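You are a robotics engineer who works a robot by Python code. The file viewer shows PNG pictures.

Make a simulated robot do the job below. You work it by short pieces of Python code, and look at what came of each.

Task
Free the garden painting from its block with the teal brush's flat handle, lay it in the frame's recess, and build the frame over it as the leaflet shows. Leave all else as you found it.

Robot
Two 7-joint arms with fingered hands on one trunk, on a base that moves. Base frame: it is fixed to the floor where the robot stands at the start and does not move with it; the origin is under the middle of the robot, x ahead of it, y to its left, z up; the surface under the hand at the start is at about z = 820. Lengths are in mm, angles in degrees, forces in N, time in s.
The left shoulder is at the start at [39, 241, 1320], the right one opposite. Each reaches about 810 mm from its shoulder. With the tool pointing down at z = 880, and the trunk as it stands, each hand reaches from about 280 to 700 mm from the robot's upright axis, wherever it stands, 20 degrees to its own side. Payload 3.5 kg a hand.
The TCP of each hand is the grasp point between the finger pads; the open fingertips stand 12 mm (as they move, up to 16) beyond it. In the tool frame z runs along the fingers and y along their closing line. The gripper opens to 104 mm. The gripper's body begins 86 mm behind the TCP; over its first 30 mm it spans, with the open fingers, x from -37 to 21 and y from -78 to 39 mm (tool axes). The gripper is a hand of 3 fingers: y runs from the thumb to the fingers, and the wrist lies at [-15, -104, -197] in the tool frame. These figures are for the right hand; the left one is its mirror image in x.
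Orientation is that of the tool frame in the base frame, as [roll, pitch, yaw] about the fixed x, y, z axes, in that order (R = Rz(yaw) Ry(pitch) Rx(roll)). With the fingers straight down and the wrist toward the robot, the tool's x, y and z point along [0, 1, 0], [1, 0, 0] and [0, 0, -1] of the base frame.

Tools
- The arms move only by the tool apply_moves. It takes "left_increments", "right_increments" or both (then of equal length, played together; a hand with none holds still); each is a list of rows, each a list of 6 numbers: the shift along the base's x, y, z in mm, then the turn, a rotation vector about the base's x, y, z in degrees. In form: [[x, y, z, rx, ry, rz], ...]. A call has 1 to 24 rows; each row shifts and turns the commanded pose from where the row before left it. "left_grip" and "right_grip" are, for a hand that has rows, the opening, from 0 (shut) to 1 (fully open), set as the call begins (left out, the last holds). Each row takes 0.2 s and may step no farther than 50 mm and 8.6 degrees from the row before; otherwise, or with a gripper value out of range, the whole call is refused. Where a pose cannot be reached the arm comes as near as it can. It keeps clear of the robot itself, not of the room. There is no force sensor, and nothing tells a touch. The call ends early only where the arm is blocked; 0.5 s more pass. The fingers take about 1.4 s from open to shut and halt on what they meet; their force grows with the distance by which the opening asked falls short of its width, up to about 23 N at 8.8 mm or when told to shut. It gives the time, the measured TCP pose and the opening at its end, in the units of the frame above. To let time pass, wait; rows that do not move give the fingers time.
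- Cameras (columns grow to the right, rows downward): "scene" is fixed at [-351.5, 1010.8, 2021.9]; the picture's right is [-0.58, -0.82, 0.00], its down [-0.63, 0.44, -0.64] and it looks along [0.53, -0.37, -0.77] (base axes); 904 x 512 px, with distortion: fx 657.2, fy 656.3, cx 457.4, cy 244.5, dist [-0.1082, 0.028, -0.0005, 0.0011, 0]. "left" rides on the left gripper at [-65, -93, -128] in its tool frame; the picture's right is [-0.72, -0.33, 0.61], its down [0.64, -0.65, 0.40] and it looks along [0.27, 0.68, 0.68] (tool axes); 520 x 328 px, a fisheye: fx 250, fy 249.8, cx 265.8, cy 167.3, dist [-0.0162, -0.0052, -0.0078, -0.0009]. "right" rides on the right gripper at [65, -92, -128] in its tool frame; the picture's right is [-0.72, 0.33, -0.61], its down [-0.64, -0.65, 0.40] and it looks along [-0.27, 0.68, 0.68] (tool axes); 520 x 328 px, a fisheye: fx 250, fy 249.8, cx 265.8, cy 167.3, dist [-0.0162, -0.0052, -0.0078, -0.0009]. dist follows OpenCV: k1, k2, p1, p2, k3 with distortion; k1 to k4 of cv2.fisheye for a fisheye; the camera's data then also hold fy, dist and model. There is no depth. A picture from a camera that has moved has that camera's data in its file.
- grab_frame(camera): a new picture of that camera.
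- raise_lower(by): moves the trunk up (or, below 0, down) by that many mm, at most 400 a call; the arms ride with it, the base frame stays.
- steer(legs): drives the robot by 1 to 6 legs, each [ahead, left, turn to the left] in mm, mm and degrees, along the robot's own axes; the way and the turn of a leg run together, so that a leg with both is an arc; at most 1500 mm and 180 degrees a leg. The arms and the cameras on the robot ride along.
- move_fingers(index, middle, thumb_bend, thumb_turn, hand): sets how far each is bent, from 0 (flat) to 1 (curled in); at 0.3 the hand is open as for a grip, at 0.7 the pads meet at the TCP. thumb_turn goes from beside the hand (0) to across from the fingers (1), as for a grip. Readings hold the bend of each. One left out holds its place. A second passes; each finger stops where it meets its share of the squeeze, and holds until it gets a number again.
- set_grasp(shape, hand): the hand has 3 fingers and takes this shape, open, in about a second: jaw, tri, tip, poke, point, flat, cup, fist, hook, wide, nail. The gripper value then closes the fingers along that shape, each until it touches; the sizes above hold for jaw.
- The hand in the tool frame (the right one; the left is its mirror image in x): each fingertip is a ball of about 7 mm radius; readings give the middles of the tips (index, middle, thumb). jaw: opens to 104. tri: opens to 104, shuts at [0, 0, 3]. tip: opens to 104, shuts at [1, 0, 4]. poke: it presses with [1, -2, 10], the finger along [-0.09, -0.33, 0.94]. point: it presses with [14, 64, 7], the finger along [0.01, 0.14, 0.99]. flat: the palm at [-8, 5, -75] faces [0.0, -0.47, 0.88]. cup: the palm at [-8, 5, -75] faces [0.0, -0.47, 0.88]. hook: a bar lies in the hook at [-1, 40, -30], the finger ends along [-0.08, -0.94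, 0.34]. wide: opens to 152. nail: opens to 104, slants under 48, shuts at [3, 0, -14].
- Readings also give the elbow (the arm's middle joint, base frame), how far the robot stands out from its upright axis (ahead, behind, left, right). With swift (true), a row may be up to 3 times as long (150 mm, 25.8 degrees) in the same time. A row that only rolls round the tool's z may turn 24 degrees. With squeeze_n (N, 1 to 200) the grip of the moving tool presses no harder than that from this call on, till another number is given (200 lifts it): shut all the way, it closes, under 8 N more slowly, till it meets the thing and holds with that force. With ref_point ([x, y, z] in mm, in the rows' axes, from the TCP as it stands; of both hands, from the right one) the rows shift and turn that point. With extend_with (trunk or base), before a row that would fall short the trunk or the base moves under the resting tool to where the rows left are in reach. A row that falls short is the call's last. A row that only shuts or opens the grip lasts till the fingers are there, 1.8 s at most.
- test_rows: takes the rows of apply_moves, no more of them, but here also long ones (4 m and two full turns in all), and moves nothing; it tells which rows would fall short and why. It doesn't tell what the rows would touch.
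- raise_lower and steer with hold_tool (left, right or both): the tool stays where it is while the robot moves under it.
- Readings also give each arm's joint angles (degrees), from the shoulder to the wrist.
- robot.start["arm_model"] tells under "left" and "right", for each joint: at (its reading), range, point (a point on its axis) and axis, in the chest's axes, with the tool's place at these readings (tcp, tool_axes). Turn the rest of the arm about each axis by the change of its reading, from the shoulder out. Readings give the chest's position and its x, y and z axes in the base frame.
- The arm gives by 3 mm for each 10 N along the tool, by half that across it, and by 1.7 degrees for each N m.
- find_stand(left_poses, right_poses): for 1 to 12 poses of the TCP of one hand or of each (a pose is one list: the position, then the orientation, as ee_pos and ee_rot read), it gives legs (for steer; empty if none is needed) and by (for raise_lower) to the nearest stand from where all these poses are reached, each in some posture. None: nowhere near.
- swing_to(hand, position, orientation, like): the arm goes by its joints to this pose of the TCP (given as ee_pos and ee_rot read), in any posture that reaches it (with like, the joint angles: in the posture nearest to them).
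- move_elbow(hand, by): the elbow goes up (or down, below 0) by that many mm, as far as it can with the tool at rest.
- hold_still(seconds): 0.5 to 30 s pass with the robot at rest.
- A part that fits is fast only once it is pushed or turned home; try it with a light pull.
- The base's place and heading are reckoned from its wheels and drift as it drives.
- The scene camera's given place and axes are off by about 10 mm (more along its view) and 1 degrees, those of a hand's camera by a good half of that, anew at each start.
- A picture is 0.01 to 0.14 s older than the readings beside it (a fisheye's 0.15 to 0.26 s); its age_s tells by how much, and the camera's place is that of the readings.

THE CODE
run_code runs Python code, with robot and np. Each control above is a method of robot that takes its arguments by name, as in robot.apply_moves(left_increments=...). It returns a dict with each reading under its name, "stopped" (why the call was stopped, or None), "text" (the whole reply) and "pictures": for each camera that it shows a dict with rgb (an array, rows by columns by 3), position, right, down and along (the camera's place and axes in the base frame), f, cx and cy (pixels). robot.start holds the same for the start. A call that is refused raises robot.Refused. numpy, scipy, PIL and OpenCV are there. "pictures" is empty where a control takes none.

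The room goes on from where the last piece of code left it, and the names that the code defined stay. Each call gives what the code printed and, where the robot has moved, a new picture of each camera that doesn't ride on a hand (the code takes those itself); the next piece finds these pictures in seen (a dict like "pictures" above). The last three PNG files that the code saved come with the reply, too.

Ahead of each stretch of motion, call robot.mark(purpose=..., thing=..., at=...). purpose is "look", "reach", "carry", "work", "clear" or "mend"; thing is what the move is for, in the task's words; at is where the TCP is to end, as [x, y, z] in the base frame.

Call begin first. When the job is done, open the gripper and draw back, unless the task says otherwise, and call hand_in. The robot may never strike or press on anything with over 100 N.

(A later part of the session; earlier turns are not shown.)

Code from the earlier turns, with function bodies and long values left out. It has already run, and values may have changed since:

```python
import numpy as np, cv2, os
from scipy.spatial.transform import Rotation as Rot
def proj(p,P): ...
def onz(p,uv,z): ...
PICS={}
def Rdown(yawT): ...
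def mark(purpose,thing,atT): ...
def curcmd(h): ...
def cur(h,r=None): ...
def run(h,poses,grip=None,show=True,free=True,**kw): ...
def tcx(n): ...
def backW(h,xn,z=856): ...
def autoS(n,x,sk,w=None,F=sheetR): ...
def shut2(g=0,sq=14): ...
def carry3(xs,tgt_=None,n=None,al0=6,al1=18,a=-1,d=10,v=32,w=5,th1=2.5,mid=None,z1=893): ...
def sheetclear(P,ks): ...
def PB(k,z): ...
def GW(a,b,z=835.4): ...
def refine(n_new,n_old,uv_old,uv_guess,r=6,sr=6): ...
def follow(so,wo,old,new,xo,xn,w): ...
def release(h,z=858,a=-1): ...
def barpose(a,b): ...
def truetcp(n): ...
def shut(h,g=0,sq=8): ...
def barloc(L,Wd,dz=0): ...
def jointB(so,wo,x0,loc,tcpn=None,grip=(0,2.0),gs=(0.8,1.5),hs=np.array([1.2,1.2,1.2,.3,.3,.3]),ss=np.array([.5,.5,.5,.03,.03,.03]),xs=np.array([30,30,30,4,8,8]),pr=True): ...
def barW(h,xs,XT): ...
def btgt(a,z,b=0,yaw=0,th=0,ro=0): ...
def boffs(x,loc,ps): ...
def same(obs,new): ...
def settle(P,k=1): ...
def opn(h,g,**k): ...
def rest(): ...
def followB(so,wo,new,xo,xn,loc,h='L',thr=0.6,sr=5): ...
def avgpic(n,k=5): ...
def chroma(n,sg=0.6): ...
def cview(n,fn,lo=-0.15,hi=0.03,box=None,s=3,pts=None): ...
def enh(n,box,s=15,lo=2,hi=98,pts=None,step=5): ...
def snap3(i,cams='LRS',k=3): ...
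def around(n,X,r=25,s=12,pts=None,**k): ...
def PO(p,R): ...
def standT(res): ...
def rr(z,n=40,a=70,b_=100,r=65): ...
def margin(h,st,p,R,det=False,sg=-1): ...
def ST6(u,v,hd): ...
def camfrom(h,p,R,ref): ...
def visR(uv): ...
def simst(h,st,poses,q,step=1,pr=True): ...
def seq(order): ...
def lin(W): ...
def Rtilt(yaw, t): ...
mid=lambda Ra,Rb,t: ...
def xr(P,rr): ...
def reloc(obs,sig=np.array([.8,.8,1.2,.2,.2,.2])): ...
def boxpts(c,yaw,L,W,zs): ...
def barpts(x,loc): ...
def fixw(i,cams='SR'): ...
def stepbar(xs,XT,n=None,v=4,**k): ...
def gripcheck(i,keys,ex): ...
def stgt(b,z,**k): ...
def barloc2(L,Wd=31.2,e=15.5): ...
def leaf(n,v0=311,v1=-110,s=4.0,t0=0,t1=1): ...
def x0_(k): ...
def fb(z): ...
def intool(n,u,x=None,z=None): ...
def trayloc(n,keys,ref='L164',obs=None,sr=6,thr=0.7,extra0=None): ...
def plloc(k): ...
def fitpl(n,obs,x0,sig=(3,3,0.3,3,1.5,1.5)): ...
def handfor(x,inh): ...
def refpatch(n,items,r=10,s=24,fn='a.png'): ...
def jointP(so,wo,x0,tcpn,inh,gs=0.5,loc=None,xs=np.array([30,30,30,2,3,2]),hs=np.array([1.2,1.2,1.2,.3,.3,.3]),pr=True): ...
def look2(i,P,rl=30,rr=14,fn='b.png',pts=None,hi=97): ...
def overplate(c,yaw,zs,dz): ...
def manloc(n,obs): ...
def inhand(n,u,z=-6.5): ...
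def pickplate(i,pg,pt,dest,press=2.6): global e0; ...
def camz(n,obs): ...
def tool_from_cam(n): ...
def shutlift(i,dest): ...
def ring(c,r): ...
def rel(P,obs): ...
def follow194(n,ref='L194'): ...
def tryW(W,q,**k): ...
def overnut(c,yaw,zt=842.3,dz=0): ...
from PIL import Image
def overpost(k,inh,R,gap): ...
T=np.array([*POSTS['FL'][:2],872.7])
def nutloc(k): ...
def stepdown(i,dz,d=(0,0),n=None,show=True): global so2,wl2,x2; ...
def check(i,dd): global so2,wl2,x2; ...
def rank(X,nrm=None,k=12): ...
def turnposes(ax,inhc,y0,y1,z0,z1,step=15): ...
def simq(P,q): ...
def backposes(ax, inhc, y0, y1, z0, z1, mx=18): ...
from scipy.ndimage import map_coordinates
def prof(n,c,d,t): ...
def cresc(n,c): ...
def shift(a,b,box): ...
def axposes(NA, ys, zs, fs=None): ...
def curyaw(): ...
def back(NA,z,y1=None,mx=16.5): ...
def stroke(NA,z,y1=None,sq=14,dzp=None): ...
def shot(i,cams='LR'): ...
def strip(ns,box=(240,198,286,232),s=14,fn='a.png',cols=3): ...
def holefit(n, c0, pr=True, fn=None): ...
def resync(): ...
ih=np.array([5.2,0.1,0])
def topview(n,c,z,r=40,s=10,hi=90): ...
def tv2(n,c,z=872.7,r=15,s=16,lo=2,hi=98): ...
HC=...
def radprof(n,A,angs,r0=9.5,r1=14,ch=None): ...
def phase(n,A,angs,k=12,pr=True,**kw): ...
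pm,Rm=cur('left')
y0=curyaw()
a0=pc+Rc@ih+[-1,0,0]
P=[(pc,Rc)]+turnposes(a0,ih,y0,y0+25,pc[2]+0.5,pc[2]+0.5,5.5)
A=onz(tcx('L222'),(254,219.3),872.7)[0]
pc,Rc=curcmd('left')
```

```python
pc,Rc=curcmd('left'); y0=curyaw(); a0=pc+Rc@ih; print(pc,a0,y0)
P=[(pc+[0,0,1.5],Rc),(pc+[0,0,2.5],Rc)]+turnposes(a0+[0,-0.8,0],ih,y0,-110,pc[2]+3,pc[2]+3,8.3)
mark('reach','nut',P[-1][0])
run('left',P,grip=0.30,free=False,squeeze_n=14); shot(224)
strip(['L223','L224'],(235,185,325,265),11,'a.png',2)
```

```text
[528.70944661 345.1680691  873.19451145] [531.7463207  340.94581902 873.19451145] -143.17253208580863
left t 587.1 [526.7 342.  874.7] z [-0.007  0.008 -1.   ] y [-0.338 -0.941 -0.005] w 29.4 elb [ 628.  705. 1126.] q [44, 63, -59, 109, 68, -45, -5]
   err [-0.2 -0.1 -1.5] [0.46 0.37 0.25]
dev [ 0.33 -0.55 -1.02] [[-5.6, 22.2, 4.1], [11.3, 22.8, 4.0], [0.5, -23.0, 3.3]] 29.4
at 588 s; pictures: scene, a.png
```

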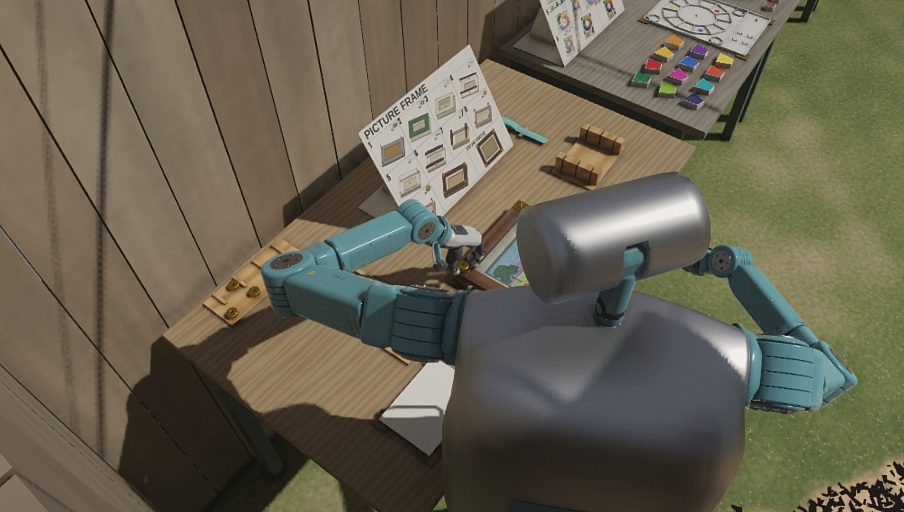

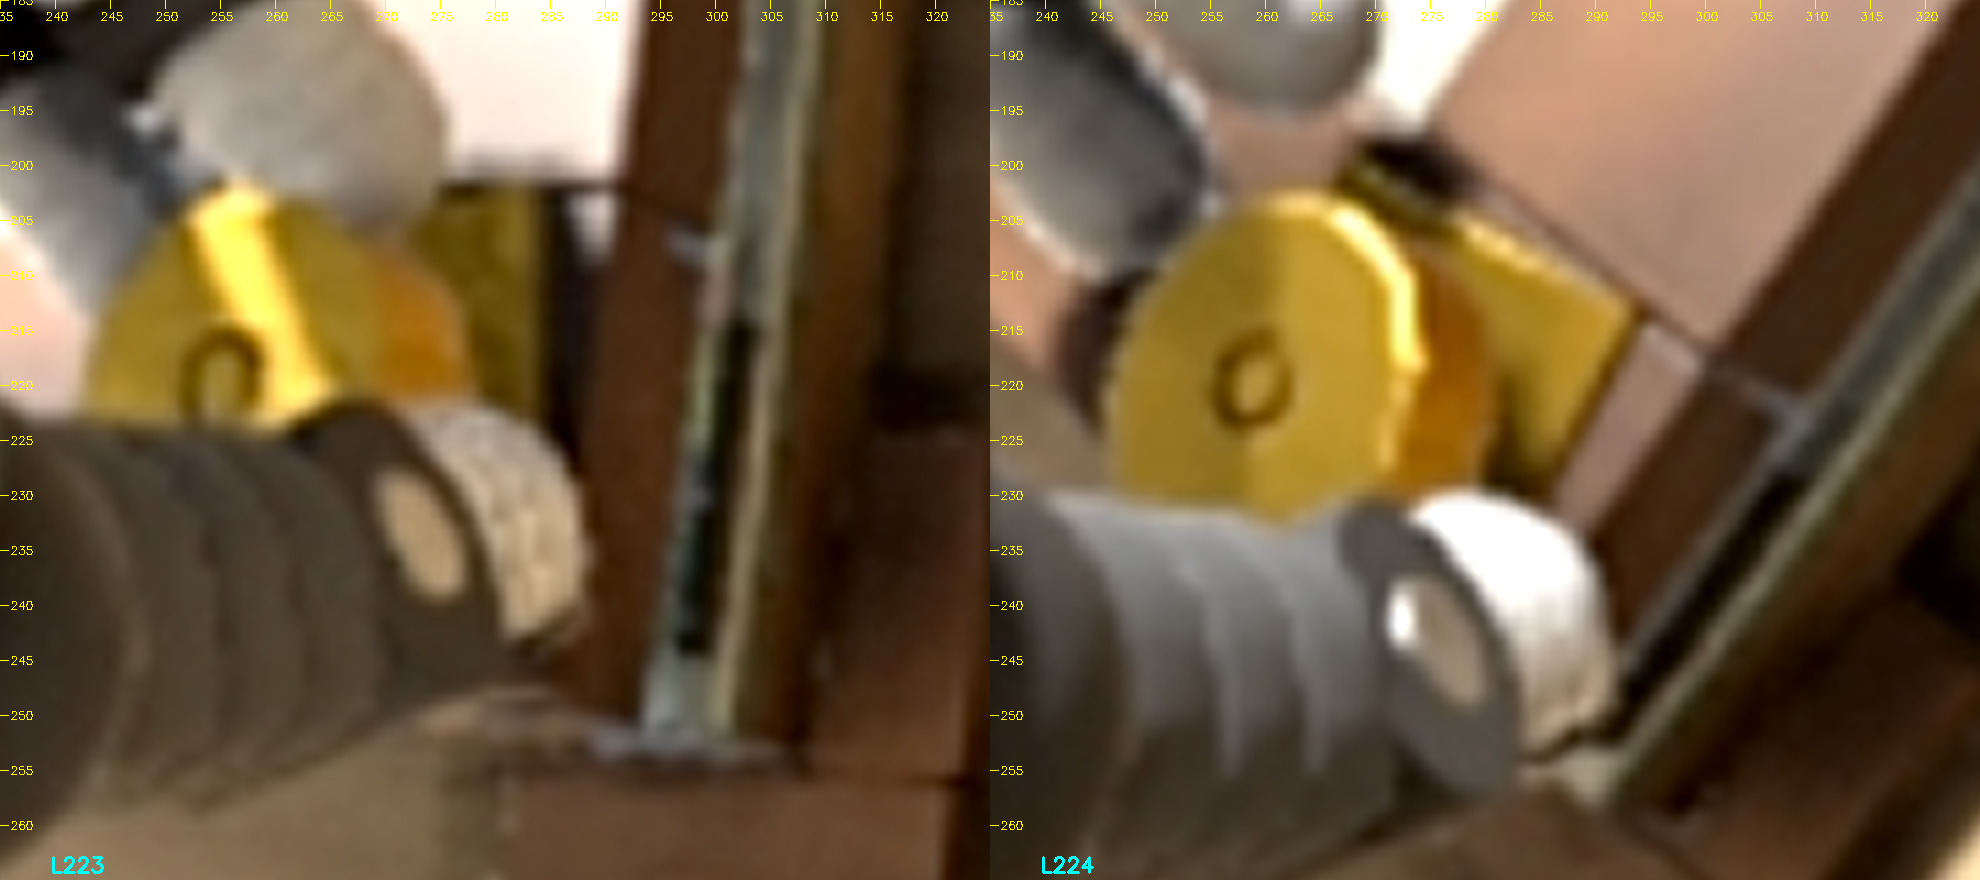

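```python
def plateang(n,c,pk,e1,zt=872.7):
    cam=tcx(n); A=onz(cam,c,zt)[0]; B=onz(cam,pk,858)[0]; C=onz(cam,e1,858)[0]
    f=lambda a:(a+45)%90-45
    print(n,'axis',(A-T).round(1),'corner r',np.linalg.norm((B-A)[:2]).round(1),'ang',f(np.degrees(np.arctan2(*(B-A)[1::-1]))-45).round(1),'edge',f(np.degrees(np.arctan2(*(B-C)[1::-1]))).round(1))
plateang('L224',(258.8,219.7),(293.3,213),(285,229.5))
pc,Rc=resync(); y0=curyaw(); ih=inhand('L224',(258.8,219.7),0.8); print(ih); ih[2]=0; a0=pc+Rc@ih; print(a0)
P=[(pc,Rc)]+turnposes(a0+[0,0.5,0],ih,y0,-170,pc[2],pc[2]-0.5,7.6)
mark('work','nut',P[-1][0])
run('left',P,grip=0,free=False,squeeze_n=14); shot(225)
print(np.degrees(Rot.from_matrix(cur('left')[1]@curcmd('left')[1].T).as_rotvec()).round(2))
strip(['L224','L225'],(235,185,325,265),11,'a.png',2)
```

```text
L224 axis [ 0.1 -0.6  0. ] corner r 19.5 ang 14.2 edge 10.6
[5.21844062 0.05285307 0.8       ]
[532.11647988 339.64194501 875.13512585]
left t 590.2 [531.6 346.7 874.9] z [-0.005 -0.004 -1.   ] y [-0.985 -0.17   0.005] w 15.1 elb [ 612.  625. 1110.] q [55, 49, -59, 81, 102, -79, -85]
   err [0.3 1.4 0.2] [-0.22  0.26 -0.2 ]
dev [0.48 1.41 0.21] [[-6.5, 10.1, 2.8], [10.9, 16.4, 4.6], [-0.7, -15.1, 2.9]] 15.1
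[-0.13  0.15 -0.19]
at 591 s; pictures: scene, a.png
```

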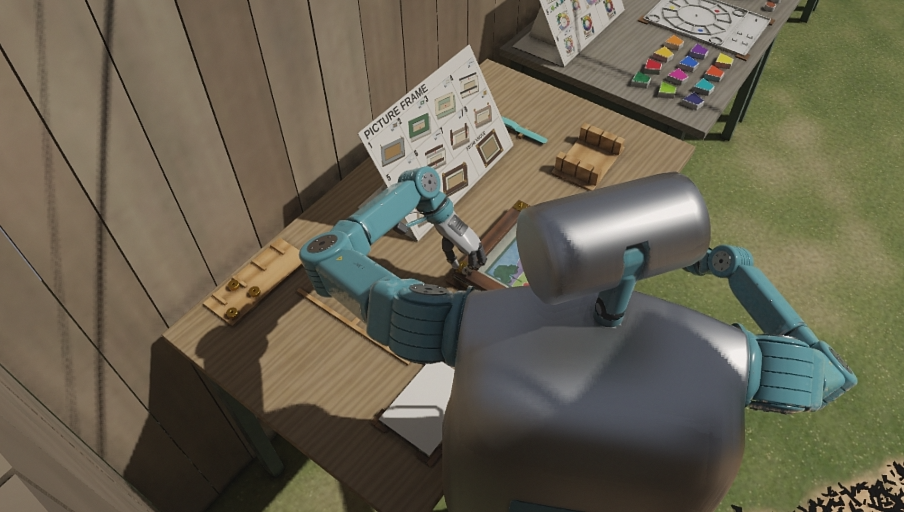

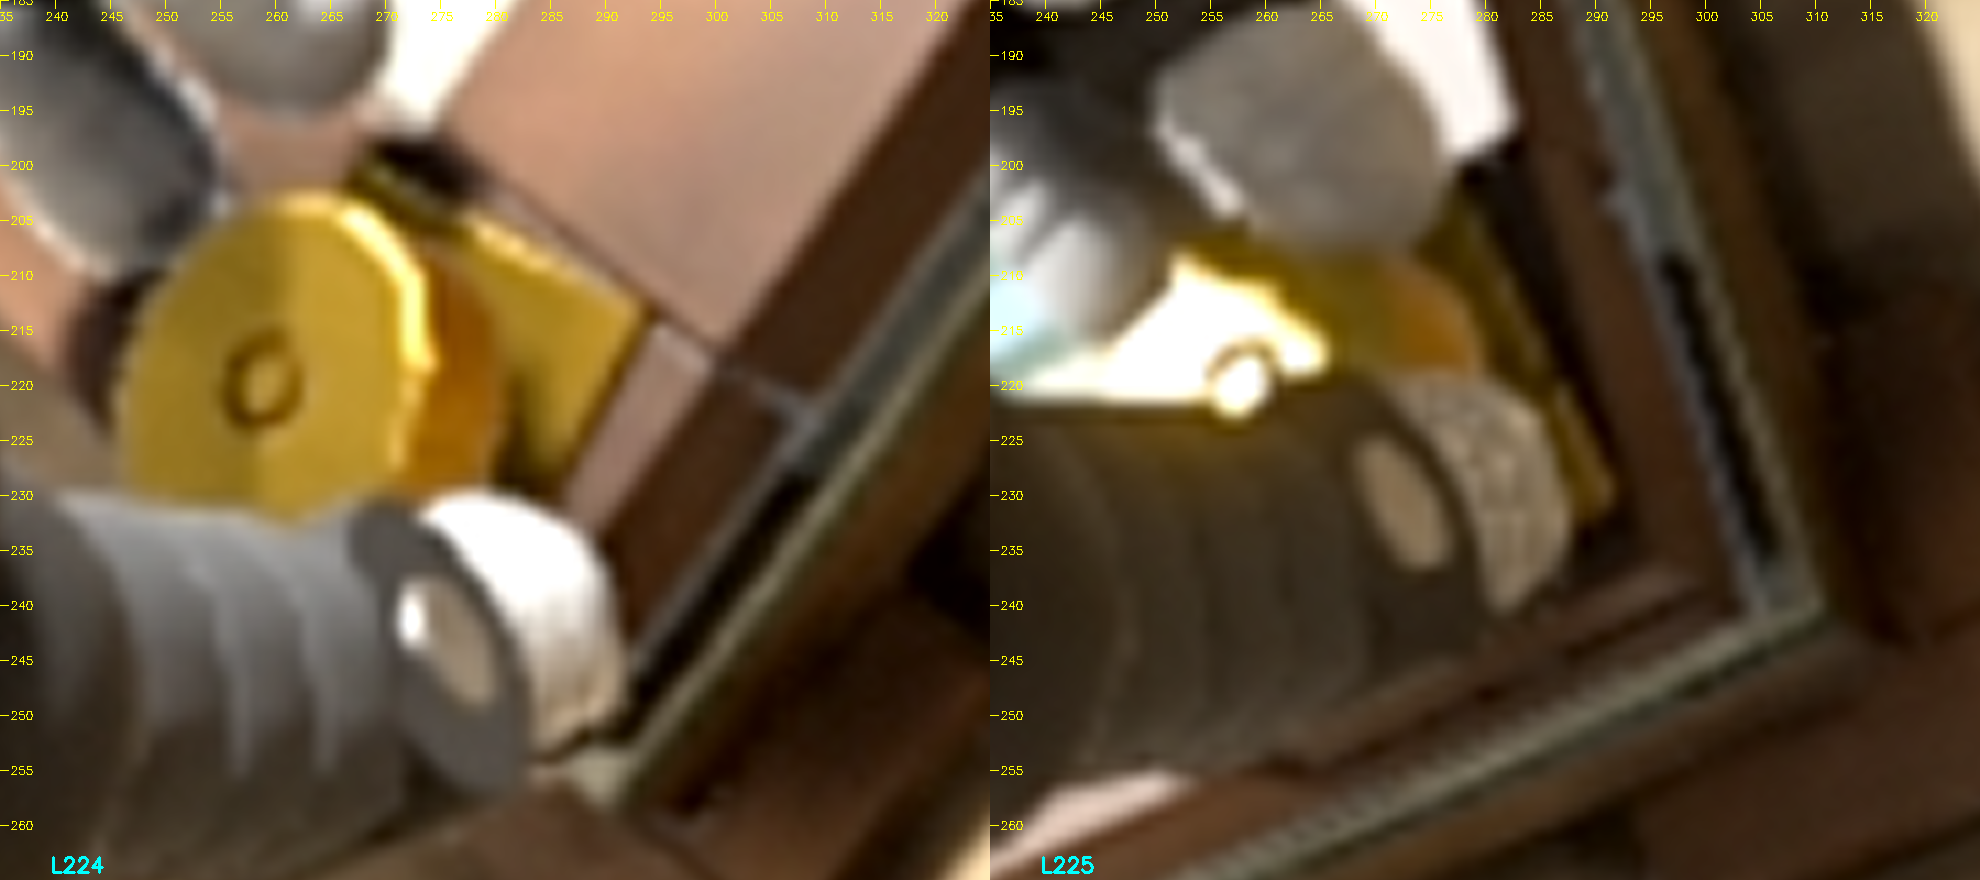

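```python
plateang('L225',(257.9,219.8),(292,230.5),(278.3,202.5))
pm,Rm=cur('left'); i0=np.array([5.5,0,0]); a0=pm+Rm@i0; print(a0)
pc,Rc=resync(); Rt=Rdown(-180); pt=a0-Rt@np.array([2.5,0,0]); pt[2]=pm[2]
P=[(pc,Rc),((pc+pt)/2,Rdown(-175)),(pt+[0,0,-1],Rt),(pt+[0,0,-3.5],Rt),(pt+[0,0,-5.5],Rt)]
mark('mend','corner plate',P[-1][0])
run('left',P,grip=0.30,free=False); shot(226)
strip(['L225','L226'],(235,180,325,260),11,'a.png',2); strip(['R225','R226'],(40,175,90,225),19,'b.png',2)
```

```text
L225 axis [-2.  2.  0.] corner r 19.5 ang 6.5 edge 9.6
[532.67988605 341.279458   874.89454221]
left t 593.0 [531.4 342.7 868.8] z [ 0.002 -0.001 -1.   ] y [-1.    -0.009 -0.002] w 31.7 elb [ 608.  602. 1112.] q [58, 45, -62, 75, 102, -84, -94]
   err [-1.3 -1.1 -0.6] [-0.07 -0.1   0.51]
dev [-1.1  -1.44 -0.27] [[-5.7, 22.6, 4.3], [11.6, 23.0, 3.5], [-0.6, -23.9, 2.9]] 31.7
at 594 s; pictures: scene, a.png, b.png
```

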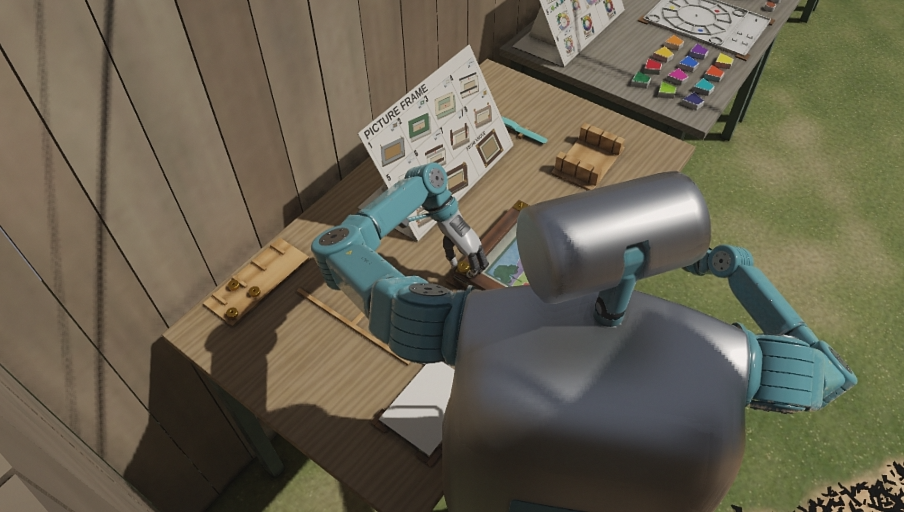

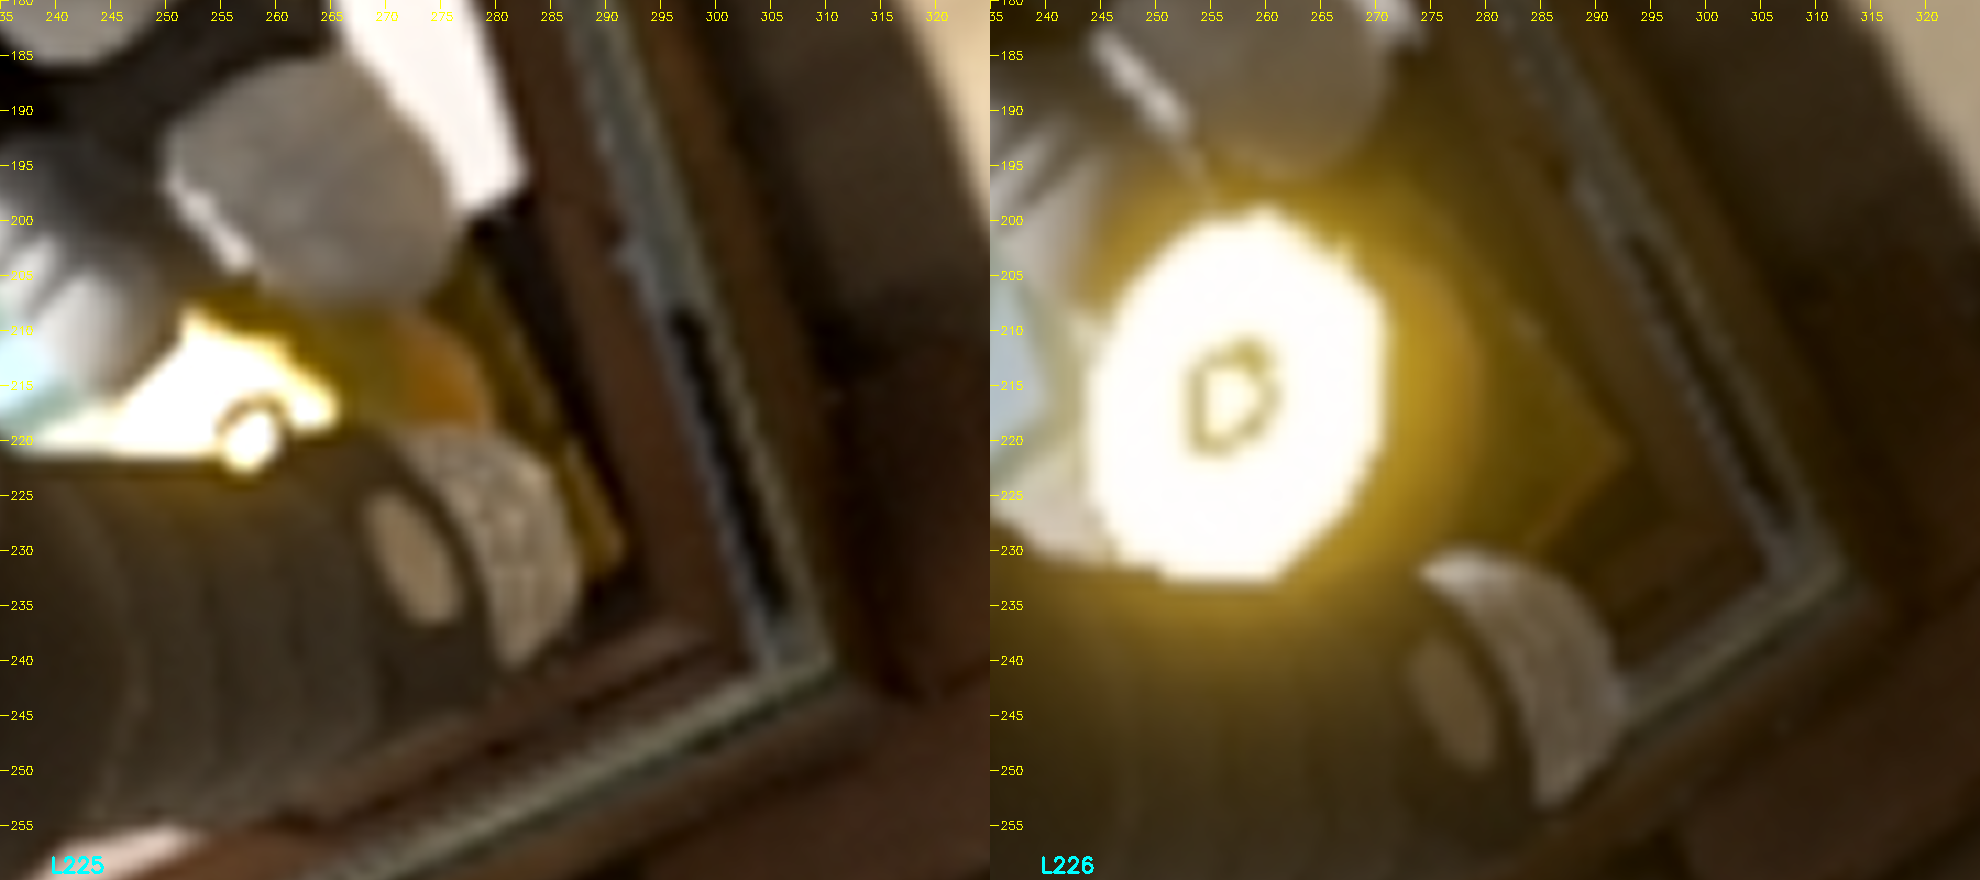

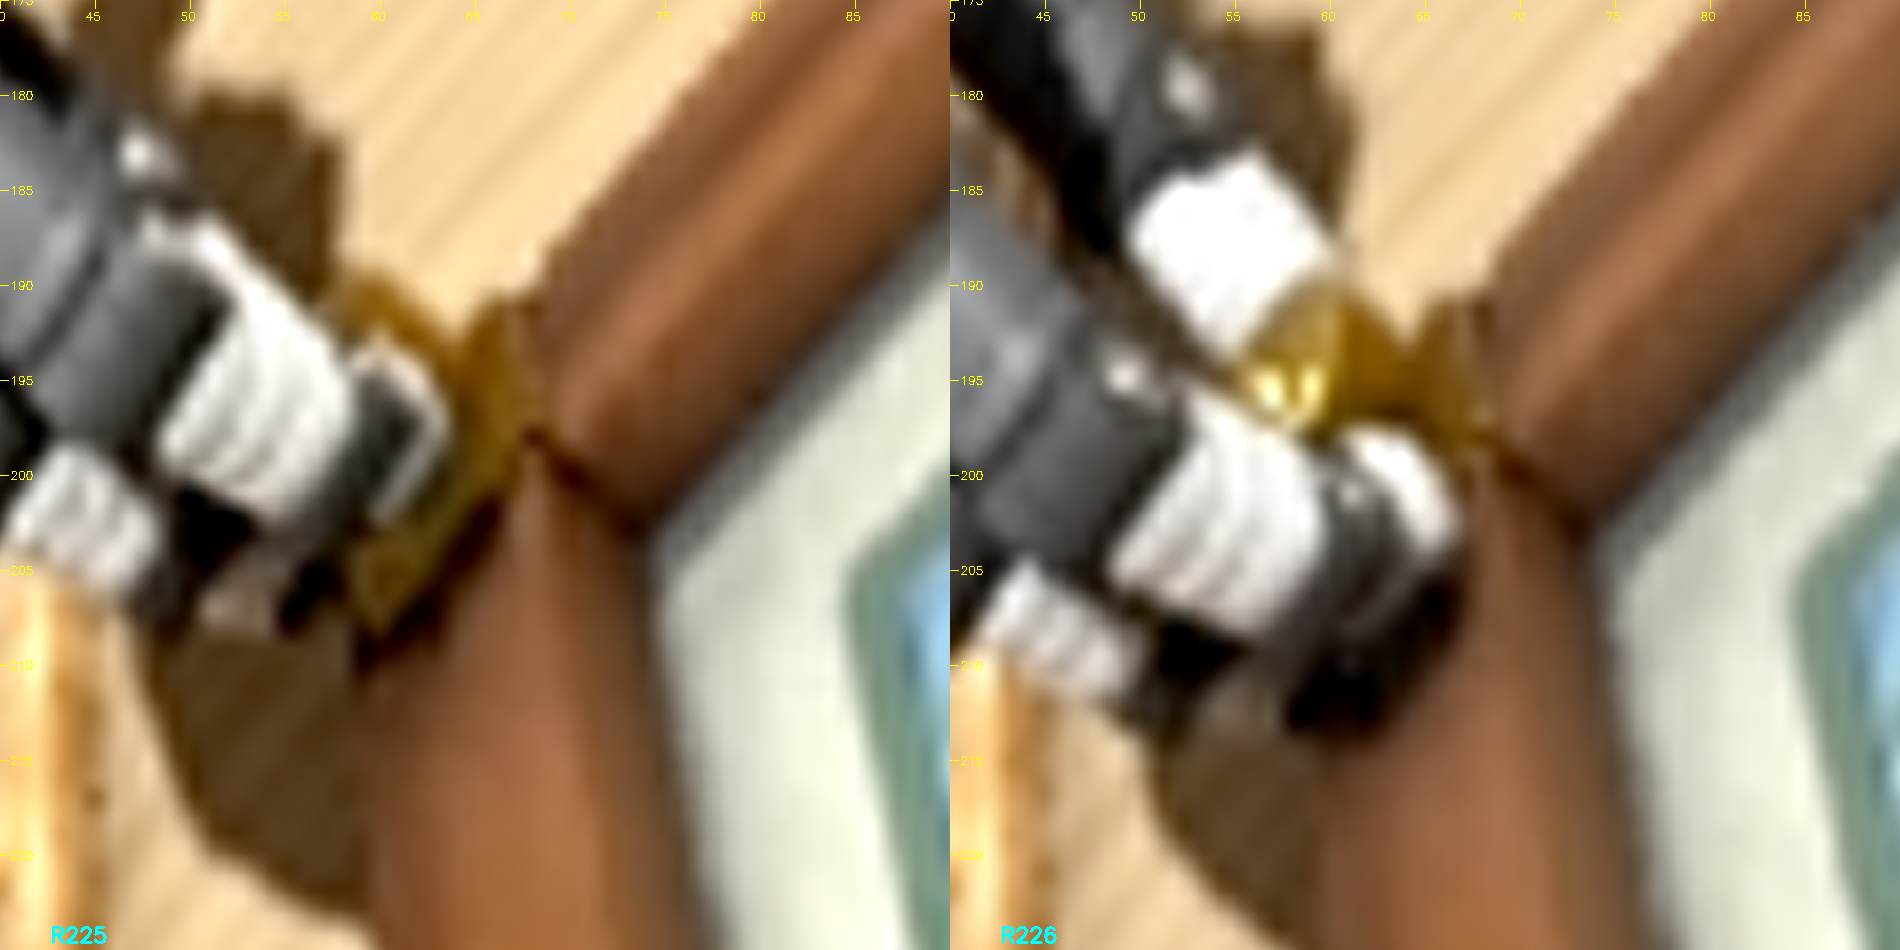

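```python
for z in(-3,-4,-5,-6): print(inhand('L226',(256.9,216.2),z).round(1))
plateang('L226',(256.9,216.2),(293,221.3),(274,198.5))
r=shut('left',0,3); shot(227)
strip(['L226','L227'],(235,180,325,260),11,'a.png',2); strip(['R226','R227'],(40,175,90,225),19,'b.png',2)
```

```text
[ 3.8  0.7 -3. ]
[ 3.2 -0.  -4. ]
[ 2.7 -0.8 -5. ]
[ 2.1 -1.5 -6. ]
L226 axis [-1.4  1.2  0. ] corner r 19.0 ang 9.2 edge 12.0
left t 594.6 [530.2 342.5 870.1] z [ 0.    -0.002 -1.   ] y [-1.   -0.01 -0.  ] w 16.0 elb [ 608.  602. 1112.] q [58, 45, -62, 75, 103, -84, -94]
  tips [[-6.0, 14.5, 5.7], [11.7, 14.7, 4.2], [-0.4, -18.4, 2.5]]
dev [-2.35 -1.33  1.13] [[-6.0, 14.5, 5.7], [11.7, 14.7, 4.2], [-0.4, -18.4, 2.5]] 15.6
at 595 s; pictures: scene, a.png, b.png
```

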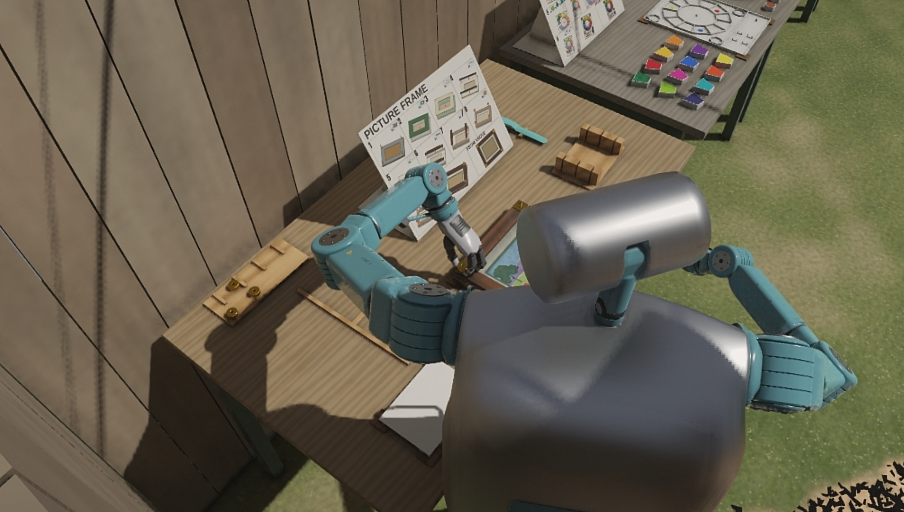

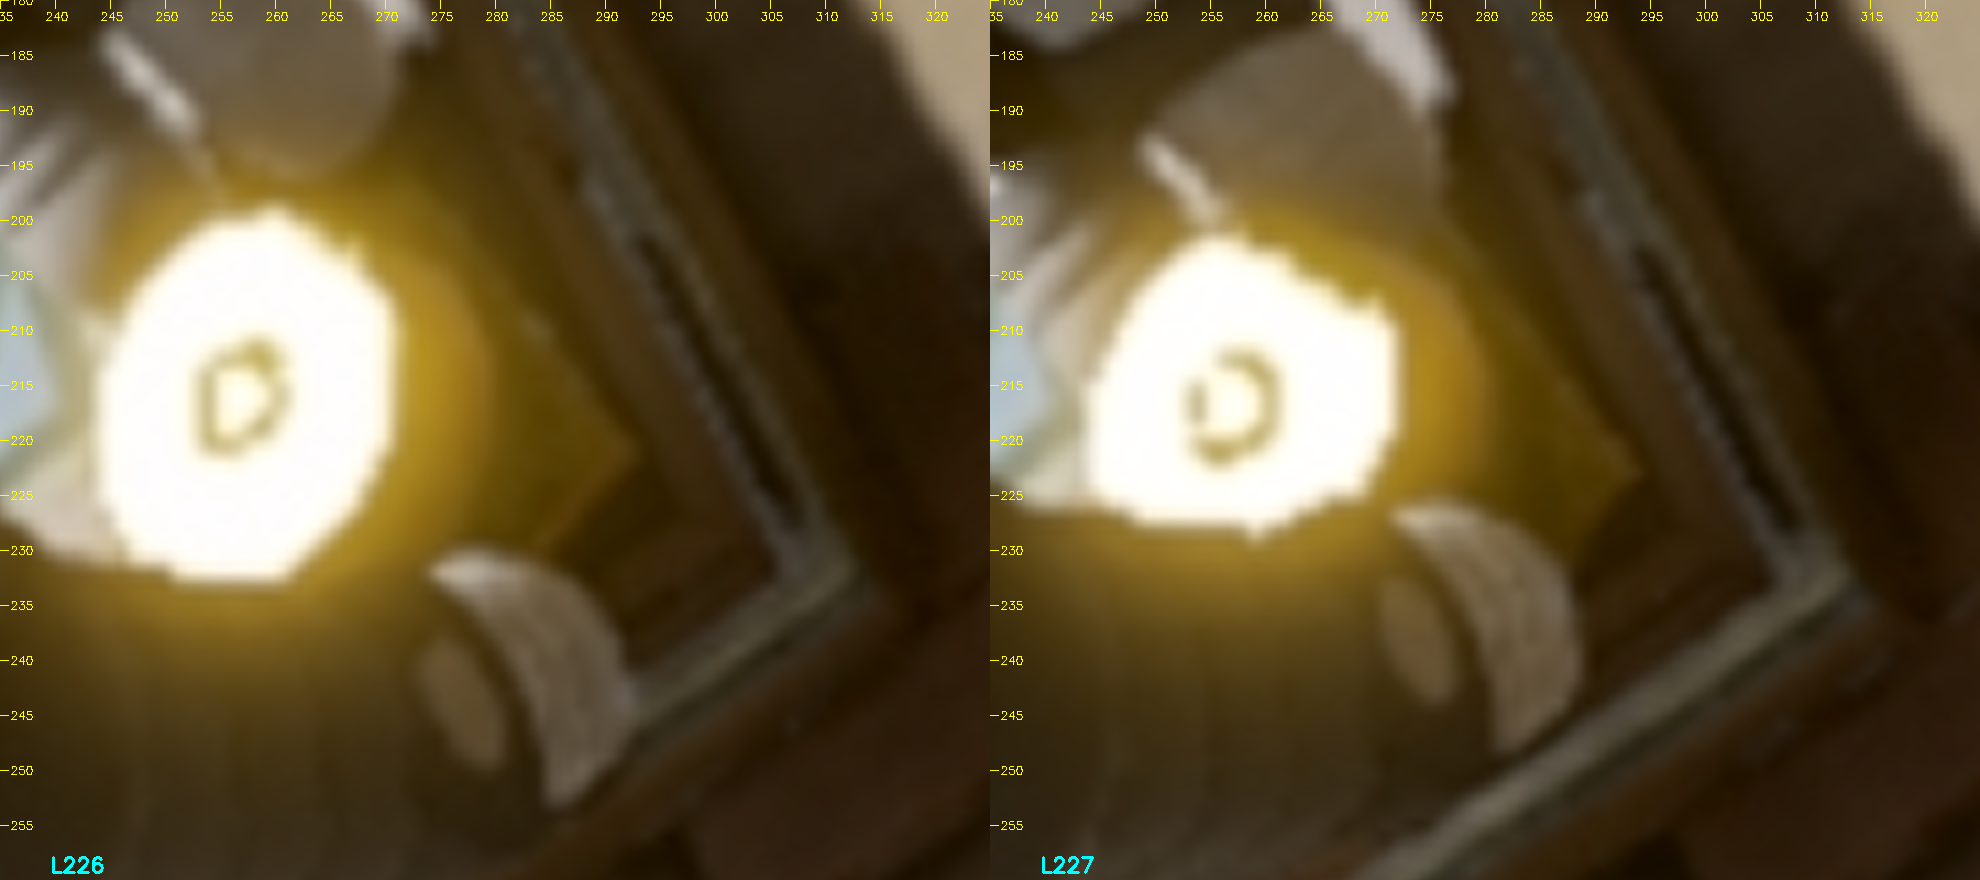

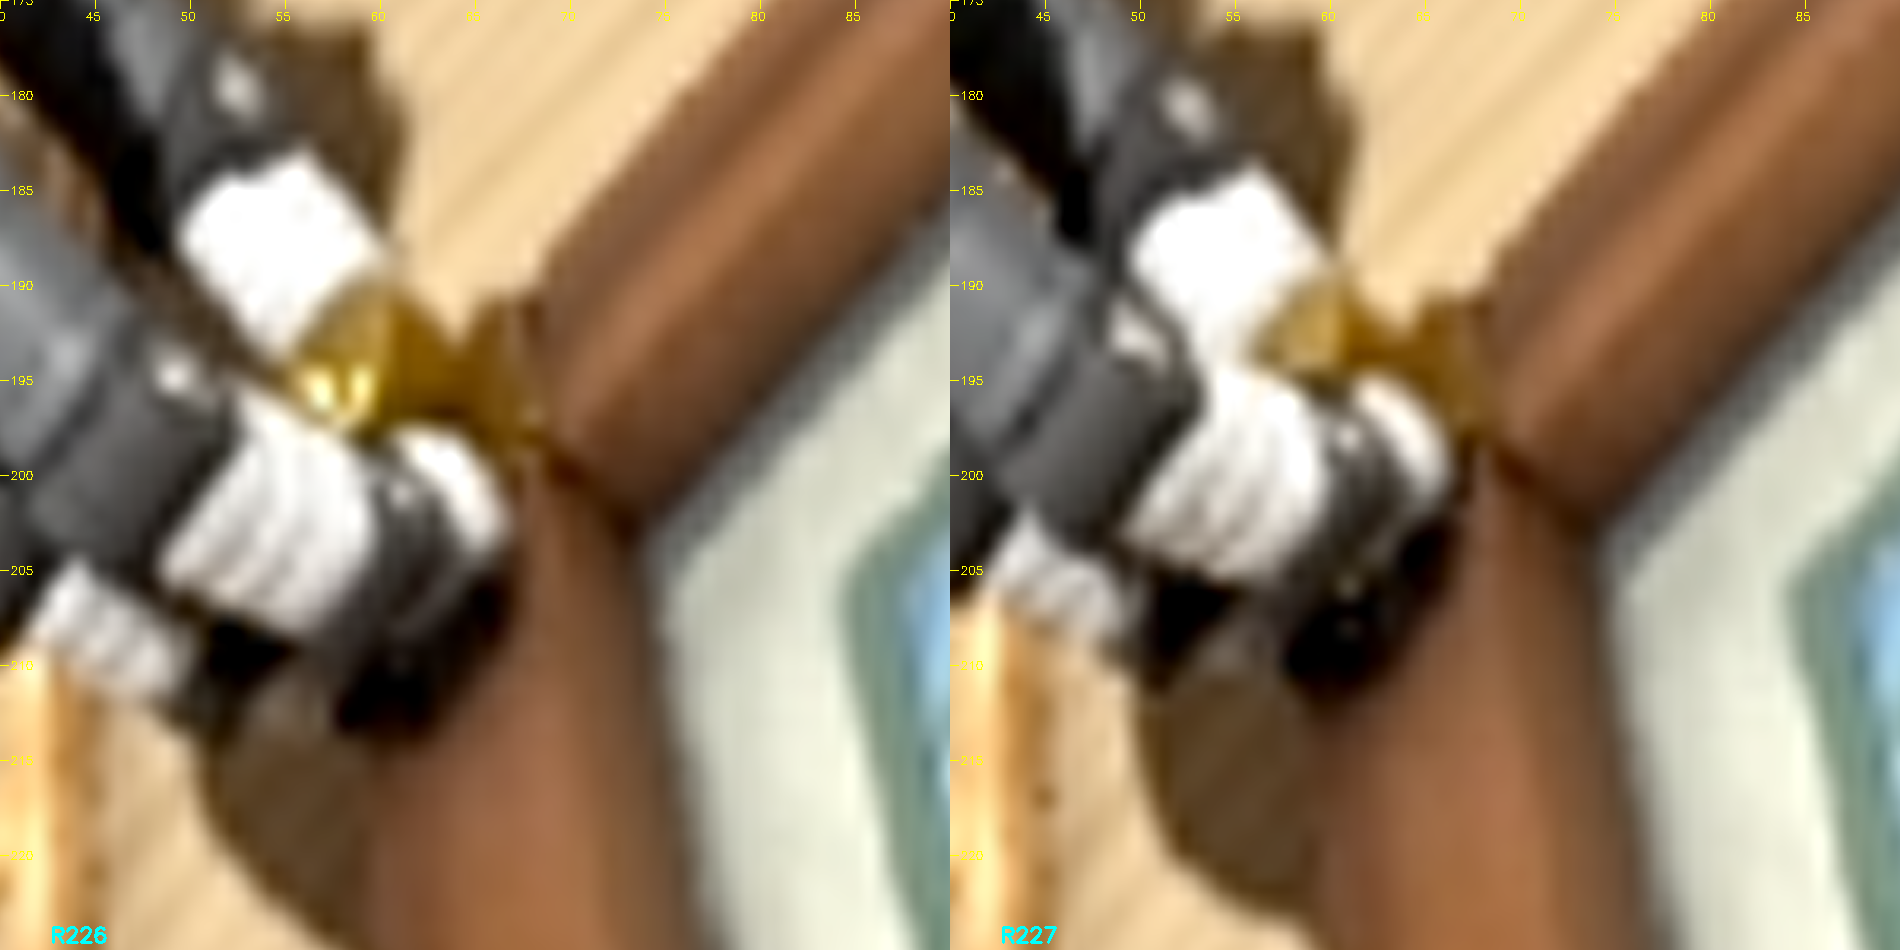

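```python
plateang('L227',(257.2,216.9),(294.3,223),(277,201.5))
pc,Rc=curcmd('left'); ih=np.array([3.2,-0.5,0]); a0=pc+Rc@ih
P=[(pc+[0,0,-1],Rc)]+turnposes(a0,ih,-180,-188,pc[2]-1,pc[2]-1,3)
run('left',P,free=False); shot(228)
strip(['L227','L228'],(235,180,325,260),11,'a.png',2)
```

```text
L227 axis [-2.7  0.6  0. ] corner r 20.2 ang 7.1 edge 11.1
left t 596.2 [530.1 342.1 870.2] z [-0.005 -0.001 -1.   ] y [-0.992  0.126  0.005] w 15.1 elb [ 604.  588. 1116.] q [60, 42, -63, 71, 102, -89, -101]
   err [-3.  -1.8  1.8] [-0.03  0.27  0.77]
dev [-2.97 -1.54  1.77] [[-4.7, 13.8, 4.7], [11.1, 13.3, 4.0], [-0.8, -19.0, 3.0]] 15.1
at 597 s; pictures: scene, a.png
```

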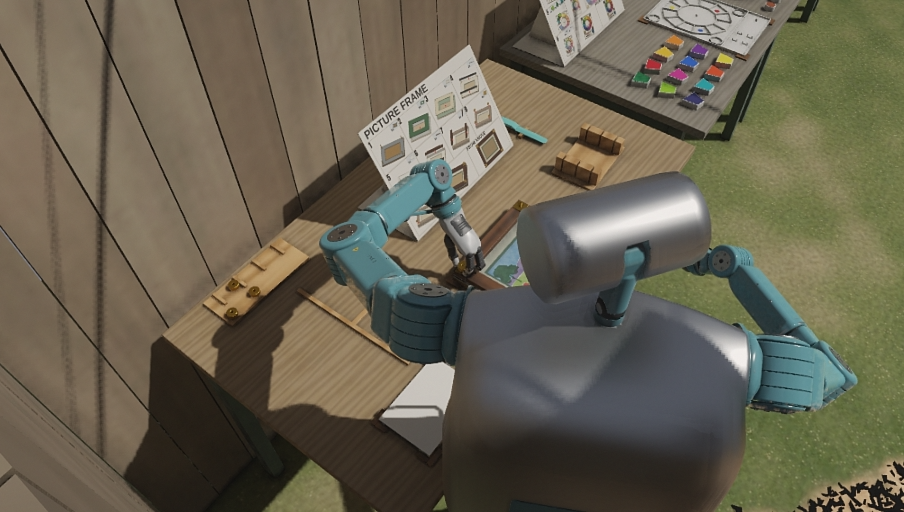

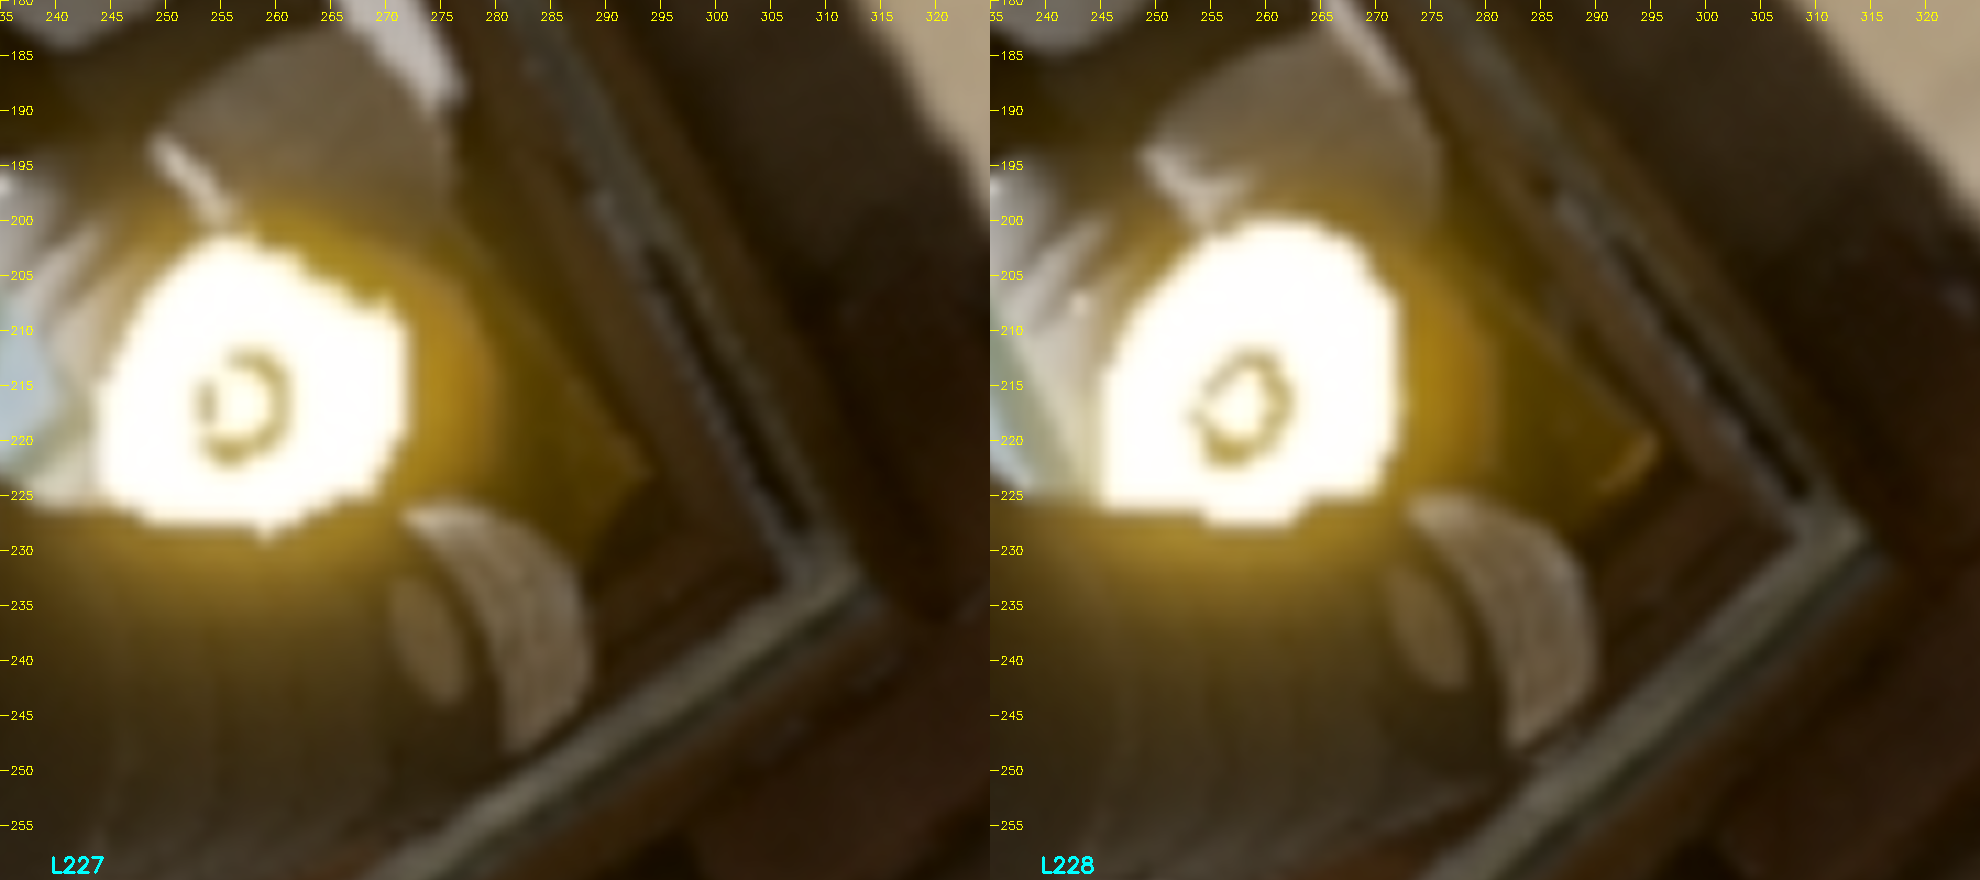

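```python
def tv3(n,c,zt=872.7,r=26,s=9,hi=70,lo=2):
    A=onz(tcx(n),c,zt)[0]
    g=np.linspace(-r,r,2*r*s); vv,uu=np.meshgrid(A[1]-g,A[0]-g); X=np.c_[uu.ravel(),vv.ravel(),np.full(uu.size,858.)]
    uv=proj(tcx(n),X).astype('f4').reshape(*uu.shape,2); I=cv2.remap(PICS[n]['avg'].astype('f4'),uv[...,0],uv[...,1],cv2.INTER_CUBIC)
    l,h=np.percentile(I,[lo,hi]); I=np.ascontiguousarray((np.clip((I-l)/(h-l),0,1)**0.8*255).astype('u1'))
    for a in (-14,14):
        for b in (-14,-7,0,7,14):
            cv2.circle(I,(int((r+a)*s),int((r+b)*s)),2,(255,0,0),-1); cv2.circle(I,(int((r+b)*s),int((r+a)*s)),2,(255,0,0),-1)
    cv2.putText(I,n,(10,25),0,0.8,(0,255,255),2); return I
HC.update({'L224':(258.8,219.7),'L225':(257.9,219.8),'L226':(256.9,216.2),'L227':(257.2,216.9),'L228':(258,217),'L214':(258.4,217)})
Image.fromarray(np.hstack([tv3(n,HC[n]) for n in ['L224','L226','L227','L228']])).save('a.png')
plateang('L228',(258,217),(296.2,220.5),(277,202))
```

```text
L228 axis [-2.3  1.6  0. ] corner r 20.6 ang 4.5 edge 9.2
at 597 s; pictures: a.png
```

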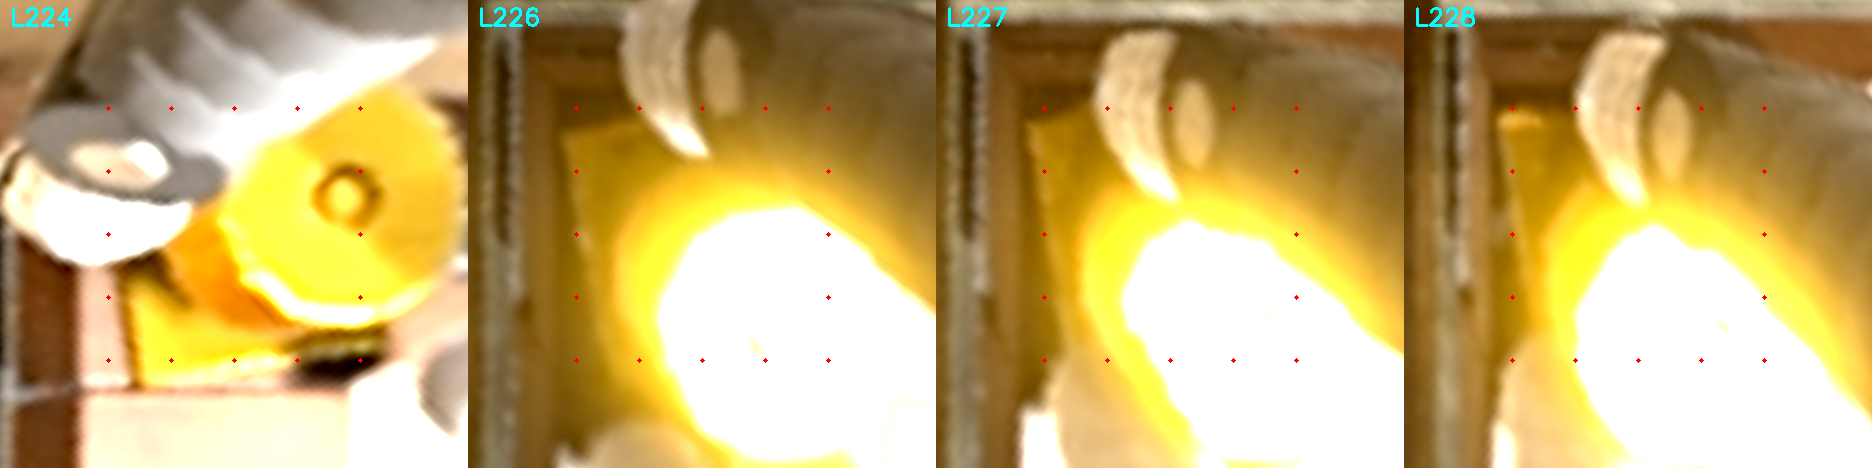

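```python
pc,Rc=curcmd('left'); print(pc)
pt=np.array([532.7,344.2,866.6]); Rt=Rdown(-181.5)
P=[(pc,Rc),(np.r_[pt[:2],pc[2]],Rt),(pt,Rt)]
run('left',P,grip=0.33,free=False,squeeze_n=12); shot(229)
HC['L229']=(255,215.5)
strip(['L228','L229'],(235,180,325,260),11,'a.png',2); strip(['R226','R229'],(40,175,90,225),19,'b.png',2)
```

```text
[533.13010594 343.81790237 868.3843055 ]
left t 598.7 [530.6 342.6 869.4] z [-0.006  0.002 -1.   ] y [-1.     0.022  0.006] w 36.2 elb [ 607.  596. 1114.] q [58, 44, -62, 74, 102, -86, -96]
   err [-2.1 -1.6  2.8] [0.13 0.36 0.21]
dev [-2.08 -2.17  3.13] [[-5.6, 24.3, 4.1], [11.1, 24.5, 3.5], [0.2, -26.5, 3.6]] 34.7
at 599 s; pictures: scene, a.png, b.png
```

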